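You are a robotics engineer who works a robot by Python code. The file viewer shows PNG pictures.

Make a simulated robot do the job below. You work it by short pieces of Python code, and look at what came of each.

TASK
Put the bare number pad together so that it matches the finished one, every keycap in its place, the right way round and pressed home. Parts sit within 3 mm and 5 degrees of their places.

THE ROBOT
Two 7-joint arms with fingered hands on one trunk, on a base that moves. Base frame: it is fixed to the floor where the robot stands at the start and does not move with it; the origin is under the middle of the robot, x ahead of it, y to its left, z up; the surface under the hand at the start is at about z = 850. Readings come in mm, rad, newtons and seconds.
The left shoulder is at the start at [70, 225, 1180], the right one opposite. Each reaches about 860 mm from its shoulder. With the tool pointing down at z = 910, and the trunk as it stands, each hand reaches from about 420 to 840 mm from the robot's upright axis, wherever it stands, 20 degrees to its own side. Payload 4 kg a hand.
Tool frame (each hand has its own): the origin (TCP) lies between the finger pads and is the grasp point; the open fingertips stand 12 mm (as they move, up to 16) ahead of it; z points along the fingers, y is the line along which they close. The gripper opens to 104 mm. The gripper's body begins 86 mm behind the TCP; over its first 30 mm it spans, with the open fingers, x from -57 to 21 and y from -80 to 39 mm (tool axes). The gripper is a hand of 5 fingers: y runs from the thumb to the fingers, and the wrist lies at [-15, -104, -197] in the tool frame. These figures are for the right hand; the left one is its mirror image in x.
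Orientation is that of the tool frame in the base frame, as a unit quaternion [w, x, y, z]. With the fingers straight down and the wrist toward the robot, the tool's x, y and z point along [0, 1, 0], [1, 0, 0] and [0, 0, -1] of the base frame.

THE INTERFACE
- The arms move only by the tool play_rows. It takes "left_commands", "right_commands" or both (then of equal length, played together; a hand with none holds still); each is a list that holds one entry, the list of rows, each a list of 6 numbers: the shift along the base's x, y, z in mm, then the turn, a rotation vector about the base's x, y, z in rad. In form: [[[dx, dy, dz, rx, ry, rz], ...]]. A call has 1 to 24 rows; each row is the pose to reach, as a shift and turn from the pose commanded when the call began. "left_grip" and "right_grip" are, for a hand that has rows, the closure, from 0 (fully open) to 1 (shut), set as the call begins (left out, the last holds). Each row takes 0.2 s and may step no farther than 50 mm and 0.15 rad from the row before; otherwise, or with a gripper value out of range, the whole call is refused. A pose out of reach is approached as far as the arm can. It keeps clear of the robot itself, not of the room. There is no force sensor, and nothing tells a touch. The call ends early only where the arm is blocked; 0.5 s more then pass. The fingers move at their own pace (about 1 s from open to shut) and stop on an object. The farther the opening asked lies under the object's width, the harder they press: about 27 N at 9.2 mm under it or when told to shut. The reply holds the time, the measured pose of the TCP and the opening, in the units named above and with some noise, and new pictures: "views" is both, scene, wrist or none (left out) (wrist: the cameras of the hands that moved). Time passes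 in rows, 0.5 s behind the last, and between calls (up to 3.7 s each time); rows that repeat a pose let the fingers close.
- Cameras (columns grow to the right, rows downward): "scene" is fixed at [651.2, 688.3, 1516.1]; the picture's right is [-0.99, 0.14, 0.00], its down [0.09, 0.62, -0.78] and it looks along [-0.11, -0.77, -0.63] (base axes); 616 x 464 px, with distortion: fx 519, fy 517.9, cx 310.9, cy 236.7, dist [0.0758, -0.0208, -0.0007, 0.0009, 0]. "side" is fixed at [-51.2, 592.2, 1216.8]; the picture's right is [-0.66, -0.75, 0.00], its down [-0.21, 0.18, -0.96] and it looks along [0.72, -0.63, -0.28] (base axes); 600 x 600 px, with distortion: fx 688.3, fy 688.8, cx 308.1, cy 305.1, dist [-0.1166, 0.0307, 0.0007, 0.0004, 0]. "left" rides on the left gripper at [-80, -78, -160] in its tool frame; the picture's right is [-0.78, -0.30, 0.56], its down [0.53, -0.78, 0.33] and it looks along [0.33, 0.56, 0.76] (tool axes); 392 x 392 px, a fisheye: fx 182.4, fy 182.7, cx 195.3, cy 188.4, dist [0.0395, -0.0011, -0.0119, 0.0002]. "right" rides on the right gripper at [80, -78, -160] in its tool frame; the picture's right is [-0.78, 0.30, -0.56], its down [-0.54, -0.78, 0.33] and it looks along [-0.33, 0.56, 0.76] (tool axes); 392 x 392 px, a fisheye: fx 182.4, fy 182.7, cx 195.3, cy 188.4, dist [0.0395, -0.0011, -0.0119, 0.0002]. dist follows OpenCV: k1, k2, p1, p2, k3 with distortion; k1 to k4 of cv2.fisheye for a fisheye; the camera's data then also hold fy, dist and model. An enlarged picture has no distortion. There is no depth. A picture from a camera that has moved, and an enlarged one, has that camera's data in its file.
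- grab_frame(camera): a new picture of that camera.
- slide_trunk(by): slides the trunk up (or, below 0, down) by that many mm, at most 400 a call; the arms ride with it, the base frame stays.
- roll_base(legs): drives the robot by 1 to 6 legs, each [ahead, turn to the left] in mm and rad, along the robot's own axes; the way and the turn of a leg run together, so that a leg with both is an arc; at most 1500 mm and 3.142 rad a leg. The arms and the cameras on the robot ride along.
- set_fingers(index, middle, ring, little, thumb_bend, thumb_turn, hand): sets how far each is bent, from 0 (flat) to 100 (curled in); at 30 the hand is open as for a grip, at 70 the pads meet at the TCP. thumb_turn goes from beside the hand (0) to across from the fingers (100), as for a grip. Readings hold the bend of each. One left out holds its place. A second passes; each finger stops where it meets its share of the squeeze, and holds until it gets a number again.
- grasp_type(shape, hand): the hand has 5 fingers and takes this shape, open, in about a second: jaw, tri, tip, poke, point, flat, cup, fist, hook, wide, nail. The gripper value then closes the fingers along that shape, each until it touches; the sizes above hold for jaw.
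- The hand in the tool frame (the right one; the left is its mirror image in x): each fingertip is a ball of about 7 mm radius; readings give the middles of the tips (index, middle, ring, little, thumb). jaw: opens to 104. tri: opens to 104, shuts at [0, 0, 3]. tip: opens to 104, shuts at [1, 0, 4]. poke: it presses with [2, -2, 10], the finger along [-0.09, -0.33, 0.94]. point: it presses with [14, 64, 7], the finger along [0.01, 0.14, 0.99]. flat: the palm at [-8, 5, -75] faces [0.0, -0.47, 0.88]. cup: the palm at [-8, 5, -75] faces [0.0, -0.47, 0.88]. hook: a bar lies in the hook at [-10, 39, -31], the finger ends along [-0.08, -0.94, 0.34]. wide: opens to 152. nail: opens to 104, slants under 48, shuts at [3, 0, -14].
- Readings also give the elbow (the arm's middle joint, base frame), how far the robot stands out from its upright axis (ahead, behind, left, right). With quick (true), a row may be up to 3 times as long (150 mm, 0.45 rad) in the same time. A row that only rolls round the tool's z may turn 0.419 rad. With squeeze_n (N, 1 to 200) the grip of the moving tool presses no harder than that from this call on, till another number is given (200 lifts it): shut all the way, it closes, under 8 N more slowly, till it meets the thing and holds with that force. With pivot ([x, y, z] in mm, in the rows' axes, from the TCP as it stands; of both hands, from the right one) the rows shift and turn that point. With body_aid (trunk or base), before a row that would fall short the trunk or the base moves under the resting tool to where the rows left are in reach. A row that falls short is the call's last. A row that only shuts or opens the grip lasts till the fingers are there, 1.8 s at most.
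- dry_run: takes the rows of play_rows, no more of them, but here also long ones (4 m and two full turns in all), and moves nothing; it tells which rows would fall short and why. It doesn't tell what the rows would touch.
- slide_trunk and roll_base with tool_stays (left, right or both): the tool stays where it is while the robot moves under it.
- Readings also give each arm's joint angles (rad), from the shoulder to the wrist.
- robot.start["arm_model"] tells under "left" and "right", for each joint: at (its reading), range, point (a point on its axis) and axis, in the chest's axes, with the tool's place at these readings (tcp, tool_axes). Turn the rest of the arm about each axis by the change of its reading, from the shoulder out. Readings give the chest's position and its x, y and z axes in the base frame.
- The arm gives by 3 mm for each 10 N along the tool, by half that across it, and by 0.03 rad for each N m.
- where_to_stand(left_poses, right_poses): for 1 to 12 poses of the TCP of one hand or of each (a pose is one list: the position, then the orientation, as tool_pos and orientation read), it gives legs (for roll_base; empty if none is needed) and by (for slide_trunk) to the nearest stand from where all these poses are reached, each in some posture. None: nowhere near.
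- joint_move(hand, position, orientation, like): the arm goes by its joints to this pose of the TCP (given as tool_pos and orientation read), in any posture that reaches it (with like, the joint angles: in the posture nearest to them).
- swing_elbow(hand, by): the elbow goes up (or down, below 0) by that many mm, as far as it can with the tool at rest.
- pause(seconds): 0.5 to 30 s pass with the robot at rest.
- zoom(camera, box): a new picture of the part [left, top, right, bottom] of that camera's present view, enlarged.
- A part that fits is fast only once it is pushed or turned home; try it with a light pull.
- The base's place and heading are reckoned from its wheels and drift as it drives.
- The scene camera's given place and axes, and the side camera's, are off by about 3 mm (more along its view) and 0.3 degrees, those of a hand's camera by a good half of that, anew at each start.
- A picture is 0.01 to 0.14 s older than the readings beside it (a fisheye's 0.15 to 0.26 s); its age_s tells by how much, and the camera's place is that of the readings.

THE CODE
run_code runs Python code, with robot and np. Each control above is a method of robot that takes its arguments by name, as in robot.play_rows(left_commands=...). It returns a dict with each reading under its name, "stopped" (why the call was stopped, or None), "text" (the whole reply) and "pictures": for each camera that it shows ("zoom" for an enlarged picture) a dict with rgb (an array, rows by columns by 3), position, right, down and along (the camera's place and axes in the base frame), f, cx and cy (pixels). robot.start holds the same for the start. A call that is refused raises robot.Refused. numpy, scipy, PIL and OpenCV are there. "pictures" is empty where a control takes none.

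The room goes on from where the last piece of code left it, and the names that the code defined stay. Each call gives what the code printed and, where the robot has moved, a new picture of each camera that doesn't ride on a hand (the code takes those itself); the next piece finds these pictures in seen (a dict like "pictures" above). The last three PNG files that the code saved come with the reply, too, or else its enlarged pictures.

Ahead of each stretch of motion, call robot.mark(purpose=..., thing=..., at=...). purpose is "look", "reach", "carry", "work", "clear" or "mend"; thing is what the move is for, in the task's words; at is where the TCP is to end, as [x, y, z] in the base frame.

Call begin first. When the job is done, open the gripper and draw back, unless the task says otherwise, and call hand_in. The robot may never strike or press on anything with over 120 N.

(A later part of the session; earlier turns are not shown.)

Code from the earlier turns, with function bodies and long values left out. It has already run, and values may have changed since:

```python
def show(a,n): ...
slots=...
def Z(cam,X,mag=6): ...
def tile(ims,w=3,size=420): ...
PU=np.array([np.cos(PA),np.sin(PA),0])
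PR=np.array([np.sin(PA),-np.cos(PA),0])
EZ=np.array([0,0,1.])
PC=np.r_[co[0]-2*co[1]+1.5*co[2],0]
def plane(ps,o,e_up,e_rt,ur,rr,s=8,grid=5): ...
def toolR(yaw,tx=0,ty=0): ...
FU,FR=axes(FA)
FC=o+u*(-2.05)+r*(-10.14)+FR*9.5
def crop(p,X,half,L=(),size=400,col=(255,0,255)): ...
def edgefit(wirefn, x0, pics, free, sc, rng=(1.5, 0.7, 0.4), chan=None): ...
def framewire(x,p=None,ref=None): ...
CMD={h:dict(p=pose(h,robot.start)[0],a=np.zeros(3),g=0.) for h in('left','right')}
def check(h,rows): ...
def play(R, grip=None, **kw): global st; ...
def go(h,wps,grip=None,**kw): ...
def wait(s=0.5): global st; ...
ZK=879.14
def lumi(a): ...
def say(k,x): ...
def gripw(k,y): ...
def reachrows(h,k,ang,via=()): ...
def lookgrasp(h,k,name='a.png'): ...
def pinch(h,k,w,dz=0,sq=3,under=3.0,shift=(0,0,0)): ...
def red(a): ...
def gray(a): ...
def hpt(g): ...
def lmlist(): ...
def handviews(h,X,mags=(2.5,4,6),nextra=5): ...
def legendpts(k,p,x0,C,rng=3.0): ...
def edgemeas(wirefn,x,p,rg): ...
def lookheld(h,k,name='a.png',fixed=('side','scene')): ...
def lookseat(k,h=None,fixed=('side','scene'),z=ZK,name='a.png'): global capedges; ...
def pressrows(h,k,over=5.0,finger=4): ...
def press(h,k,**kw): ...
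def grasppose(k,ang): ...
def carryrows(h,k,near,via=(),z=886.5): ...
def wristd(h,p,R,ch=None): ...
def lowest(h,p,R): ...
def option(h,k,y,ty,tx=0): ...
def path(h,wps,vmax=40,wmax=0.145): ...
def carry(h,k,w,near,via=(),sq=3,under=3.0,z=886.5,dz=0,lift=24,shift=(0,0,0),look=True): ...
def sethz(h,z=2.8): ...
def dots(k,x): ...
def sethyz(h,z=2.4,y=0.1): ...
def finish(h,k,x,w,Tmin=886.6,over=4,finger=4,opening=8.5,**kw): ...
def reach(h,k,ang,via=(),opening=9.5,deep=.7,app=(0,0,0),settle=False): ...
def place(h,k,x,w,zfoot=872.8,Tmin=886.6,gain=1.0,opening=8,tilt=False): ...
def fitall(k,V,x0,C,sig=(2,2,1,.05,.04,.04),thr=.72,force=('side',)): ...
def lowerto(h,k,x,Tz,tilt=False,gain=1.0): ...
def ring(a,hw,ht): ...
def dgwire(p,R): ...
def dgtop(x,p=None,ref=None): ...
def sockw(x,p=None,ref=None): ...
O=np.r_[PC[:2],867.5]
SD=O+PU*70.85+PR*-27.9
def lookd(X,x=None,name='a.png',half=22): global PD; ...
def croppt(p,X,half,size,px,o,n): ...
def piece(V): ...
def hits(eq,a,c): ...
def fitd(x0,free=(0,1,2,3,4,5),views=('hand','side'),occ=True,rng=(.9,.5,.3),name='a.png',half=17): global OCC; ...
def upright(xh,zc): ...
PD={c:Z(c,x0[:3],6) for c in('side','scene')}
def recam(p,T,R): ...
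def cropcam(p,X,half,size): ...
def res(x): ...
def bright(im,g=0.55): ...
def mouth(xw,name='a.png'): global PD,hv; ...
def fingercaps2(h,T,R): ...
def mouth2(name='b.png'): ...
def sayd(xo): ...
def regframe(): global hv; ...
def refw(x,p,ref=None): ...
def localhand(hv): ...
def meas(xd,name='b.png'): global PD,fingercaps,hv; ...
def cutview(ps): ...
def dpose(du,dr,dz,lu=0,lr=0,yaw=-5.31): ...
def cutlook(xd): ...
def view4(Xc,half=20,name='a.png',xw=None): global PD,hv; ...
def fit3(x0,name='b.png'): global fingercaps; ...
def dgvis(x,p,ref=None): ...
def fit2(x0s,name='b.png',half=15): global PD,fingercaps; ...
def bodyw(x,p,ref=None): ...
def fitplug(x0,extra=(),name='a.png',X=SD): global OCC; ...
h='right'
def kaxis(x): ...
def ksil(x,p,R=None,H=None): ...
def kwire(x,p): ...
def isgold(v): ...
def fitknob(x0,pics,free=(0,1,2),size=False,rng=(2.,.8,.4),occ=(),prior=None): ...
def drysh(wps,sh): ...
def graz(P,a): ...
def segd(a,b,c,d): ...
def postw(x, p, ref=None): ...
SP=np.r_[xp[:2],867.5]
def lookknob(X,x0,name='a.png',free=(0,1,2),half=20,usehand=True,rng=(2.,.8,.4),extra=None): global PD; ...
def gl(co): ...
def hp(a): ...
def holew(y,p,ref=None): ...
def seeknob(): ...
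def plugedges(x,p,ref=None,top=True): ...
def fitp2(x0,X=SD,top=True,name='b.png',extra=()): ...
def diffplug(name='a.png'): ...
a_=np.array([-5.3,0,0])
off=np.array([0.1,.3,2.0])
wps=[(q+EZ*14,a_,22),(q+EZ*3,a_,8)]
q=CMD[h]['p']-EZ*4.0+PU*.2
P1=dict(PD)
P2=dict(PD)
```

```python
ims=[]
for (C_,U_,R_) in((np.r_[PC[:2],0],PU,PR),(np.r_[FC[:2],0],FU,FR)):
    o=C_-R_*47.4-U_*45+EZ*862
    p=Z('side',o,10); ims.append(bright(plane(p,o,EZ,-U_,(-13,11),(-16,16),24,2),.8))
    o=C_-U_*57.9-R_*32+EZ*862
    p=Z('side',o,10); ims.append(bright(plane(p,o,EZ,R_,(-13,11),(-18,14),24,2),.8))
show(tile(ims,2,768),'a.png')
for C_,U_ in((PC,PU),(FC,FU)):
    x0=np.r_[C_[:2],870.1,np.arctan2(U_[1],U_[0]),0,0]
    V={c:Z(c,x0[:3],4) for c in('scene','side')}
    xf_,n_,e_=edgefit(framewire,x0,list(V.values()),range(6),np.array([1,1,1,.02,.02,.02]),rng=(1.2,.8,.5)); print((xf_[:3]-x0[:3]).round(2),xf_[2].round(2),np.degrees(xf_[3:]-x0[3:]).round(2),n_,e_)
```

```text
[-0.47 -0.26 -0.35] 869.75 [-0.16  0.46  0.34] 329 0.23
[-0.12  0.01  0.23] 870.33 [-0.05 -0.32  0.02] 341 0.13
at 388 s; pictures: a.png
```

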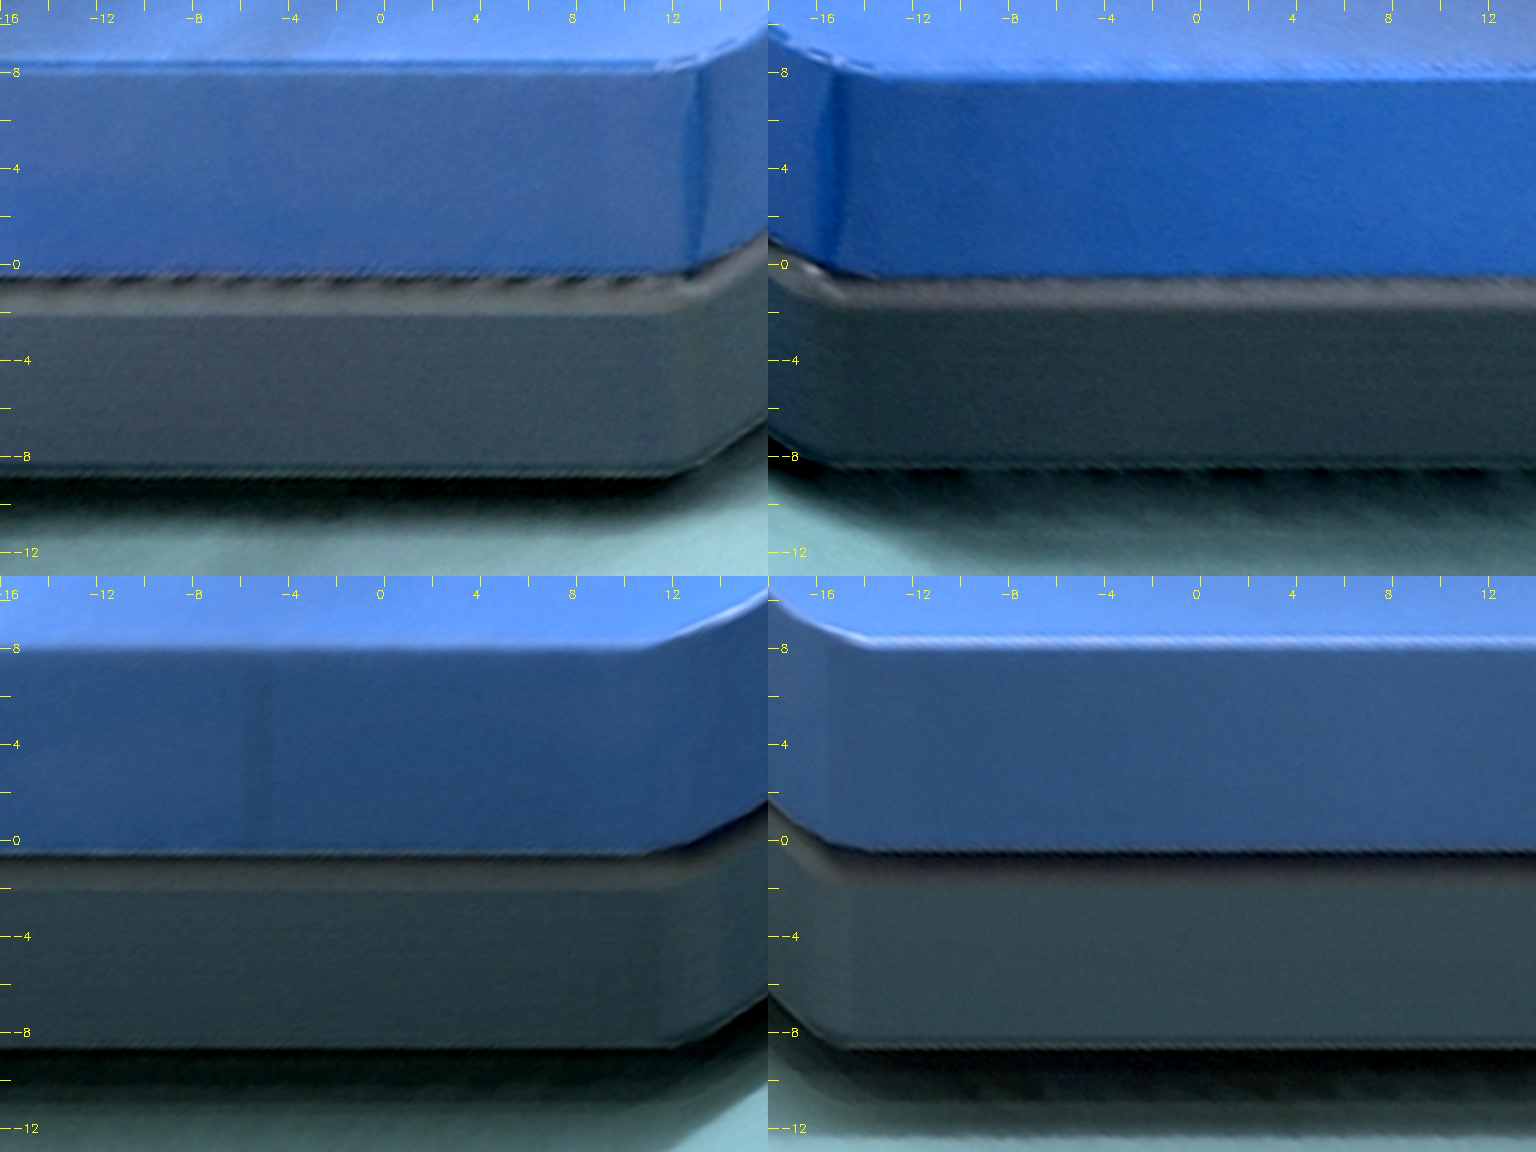

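```python
a_=np.array([-5.3,0,0]); off=np.array([-.1,.8,2.2]); p0=CMD[h]['p'].copy()
q=O*[1,1,0]+PU*73.0+EZ*883.0-off
robot.mark(purpose='work',thing='blue frame',at=q.round().tolist())
wps=[(p0+EZ*9+PU*1.5,a_,9),(q+EZ*9,a_,30),(q+EZ*1.5,a_,8),(q-EZ*7,a_,4.3),(q-EZ*7,a_)]
if check(h,path(h,wps)):
    go(h,wps,grip=16,squeeze_n=200)
    X_=O+PU*56+EZ*6
    show(tile([bright(crop(Z(c,X_,7),X_,26,(),650),.7) for c in('side','scene')],2,650),'a.png')
```

```text
rows 7 sign 38 wall 257 every row is in reach
right t 389.0 [543.7 -84.5 880.4] err [0.1 1.  6.6] [0.49 0.14 0.36] w 14.8 idx [ 0.1 15.4  4.1] th [  0.6 -14.4   2.8]
at 389 s; pictures: scene, side, a.png
```

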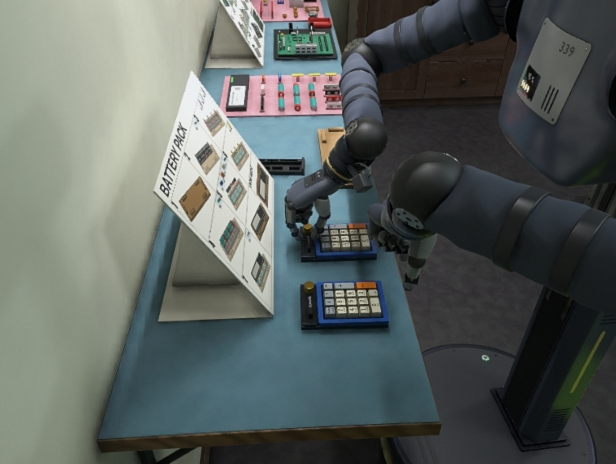

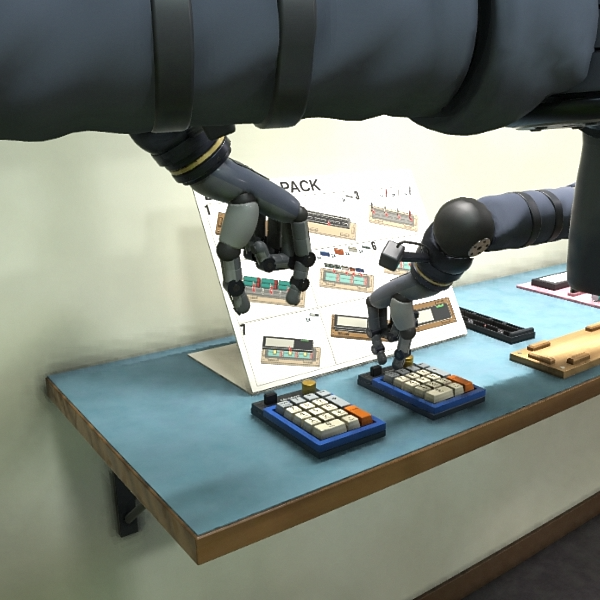

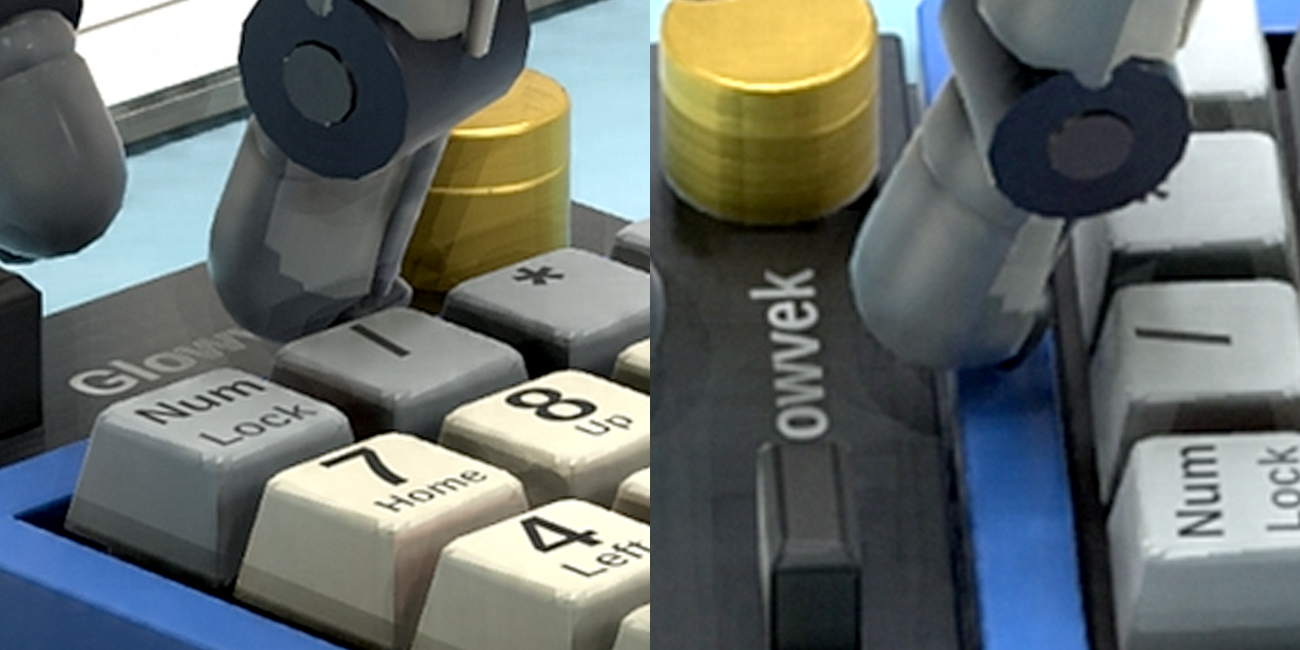

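```python
robot.mark(purpose='clear',thing='number pad',at=[510,-230,1010])
w1=[(q+EZ*6,a_,13),(q+EZ*30+[-3,0,0],a_,24)]; w2=[([510,-230,1010],(5,0,0),40)]
if check(h,path(h,w1+w2)):
    go(h,w1)
    r_=path(h,w2); play({h:r_,'left':[(CMD['left']['p'].copy(),CMD['left']['a'].copy())]},{h:104,'left':104})
ims=[]
for c in('scene','side'):
  for (C_,U_,R_) in((PC,PU,PR),(FC,FU,FR)):
    o=np.r_[C_[:2],ZK]+U_*12
    p=Z(c,o,4.5); ims.append(plane(p,o,U_,R_,(-78,78),(-58,58),4.2,0))
show(tile(ims,4,400),'a.png')
for k_ in slots: lookseat(k_,None,name=None)
xa=fitknob(np.r_[SP[:2],874.4,0,0],[Z(c,SP+EZ*7,8) for c in('side','scene')],free=(0,1,2,3,4)); xo=fitp2(dpose(0,0,-9.2,0,0,-5.3),name='b.png')
```

```text
rows 8 sign 44 wall 257 every row is in reach
right t 390.0 [541.9 -84.6 913.3] err [1.3 0.9 2.5] [ 0.24 -0.09  0.52] w 15.7 idx [ 0.1 15.4  4.1] th [  0.  -16.2   2.9]
right t 391.5 [ 509.4 -230.1 1011.6] err [-0.6 -0.1  1.6] [ 0.33 -0.15  0.27] w 97.5 idx [-0.1 58.2  1.9] th [ -0.2 -58.9   0.6]
left t 391.5 [ 449.7  201.5 1040.9] err [-0.3  1.5  0.9] [-0.33  0.14  0.13] w 97.5 idx [-0.4 57.9  3.2] th [ -0.2 -58.6   1.4]
Num foot du 0.06 dr -0.03 z 869.12 top z 879.12 yaw -0.7 tilt [ 0.  -0.1]
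{'side': 0.96, 'scene': 0.98} 0.06
/ foot du 0.17 dr 0.00 z 869.11 top z 879.11 yaw -0.4 tilt [ 0.  -0.1]
{'side': 0.95, 'scene': 0.94} 0.07
* foot du 0.12 dr -0.09 z 869.18 top z 879.18 yaw -0.1 tilt [-0.1 -0.1]
{'side': 0.9, 'scene': 0.91} 0.16
- foot du 0.10 dr -0.09 z 869.18 top z 879.18 yaw 0.1 tilt [-0.  0.]
{'side': 0.93, 'scene': 0.93} 0.13
7 foot du 0.11 dr -0.04 z 869.14 top z 879.14 yaw 0.4 tilt [0.  0.1]
{'side': 0.93, 'scene': 0.94} 0.04
8 foot du 0.06 dr -0.16 z 869.23 top z 879.23 yaw -0.1 tilt [ 0. -0.]
{'side': 0.91, 'scene': 0.91} 0.04
9 foot du 0.06 dr -0.14 z 869.21 top z 879.21 yaw 0.0 tilt [0. 0.]
{'side': 0.91, 'scene': 0.92} 0.08
+ foot du 0.04 dr -0.20 z 869.25 top z 879.25 yaw 0.0 tilt [0. 0.]
{'side': 0.89, 'scene': 0.9} 0.05
4 foot du 0.04 dr -0.05 z 869.12 top z 879.12 yaw -0.0 tilt [0. 0.]
{'side': 0.93, 'scene': 0.93} 0.01
5 foot du 0.07 dr -0.03 z 869.13 top z 879.13 yaw -0.1 tilt [-0.1 -0. ]
{'side': 0.91, 'scene': 0.92} 0.02
6 foot du 0.03 dr -0.16 z 869.23 top z 879.23 yaw 1.4 tilt [0.  0.2]
{'side': 0.91, 'scene': 0.92} 0.15
1 foot du 0.02 dr -0.08 z 869.16 top z 879.16 yaw 0.5 tilt [-0.   0.1]
{'side': 0.94, 'scene': 0.94} 0.05
2 foot du 0.04 dr -0.06 z 869.16 top z 879.16 yaw -0.0 tilt [ 0. -0.]
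{'side': 0.93, 'scene': 0.94} 0.02
3 foot du 0.07 dr -0.02 z 869.10 top z 879.10 yaw -0.1 tilt [ 0. -0.]
{'side': 0.92, 'scene': 0.93} 0.07
Enter foot du 0.09 dr -0.10 z 869.14 top z 879.14 yaw -0.2 tilt [ 0. -0.]
{'side': 0.86, 'scene': 0.87} 0.16
0 foot du 0.08 dr -0.08 z 869.16 top z 879.16 yaw 0.1 tilt [0.1 0. ]
{'side': 0.87, 'scene': 0.86} 0.08
Del foot du 0.03 dr -0.08 z 869.14 top z 879.14 yaw -0.3 tilt [ 0. -0.]
{'side': 0.92, 'scene': 0.9} 0.05
knob [ 538.61 -114.35  874.53] lean [ 0.6 -0.1] R,H [ 8.87 14.25] n [55 53] med 0.067
body u 70.56 r -27.98 z 873.80 yaw -6.5 lean u 1.5 r 1.0 tip du -0.69 dr -0.34 dz -9.19
22 0.04
at 414 s; pictures: scene, side, a.png, b.png
```

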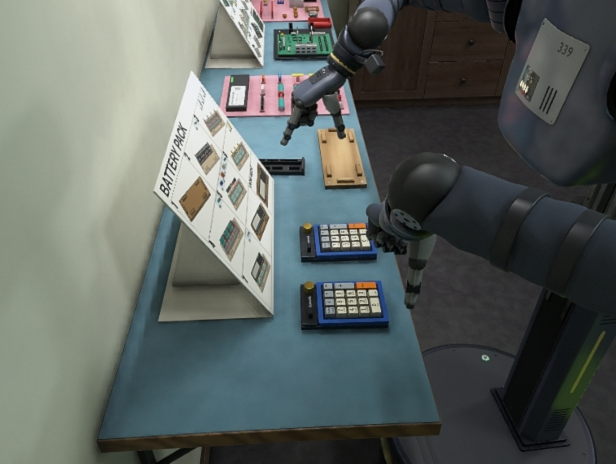

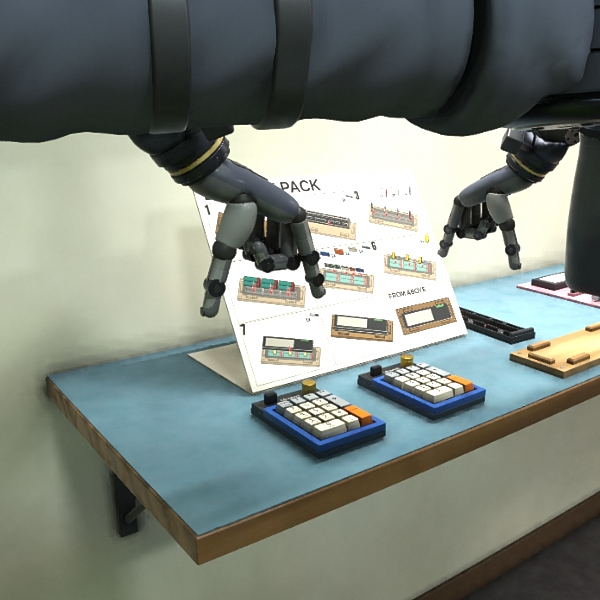

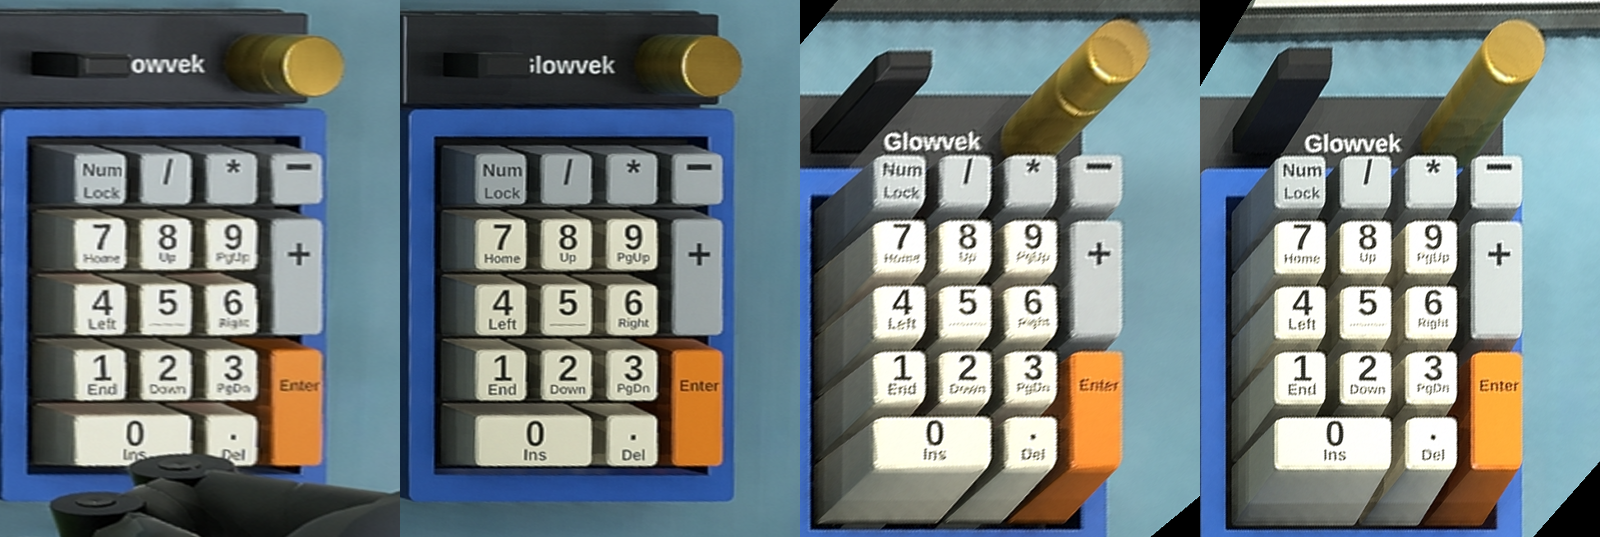

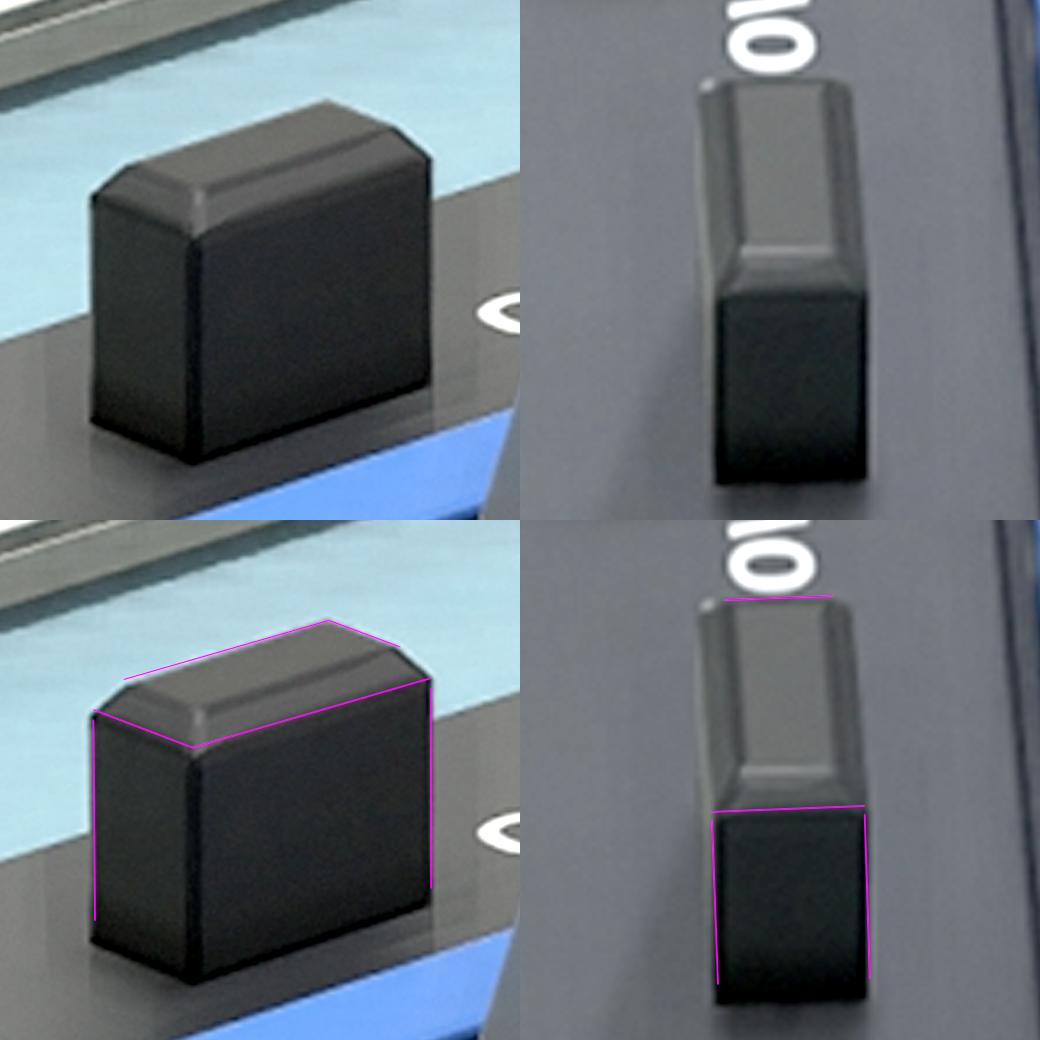

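Request:
hand_in()

```text
Handed in.
```

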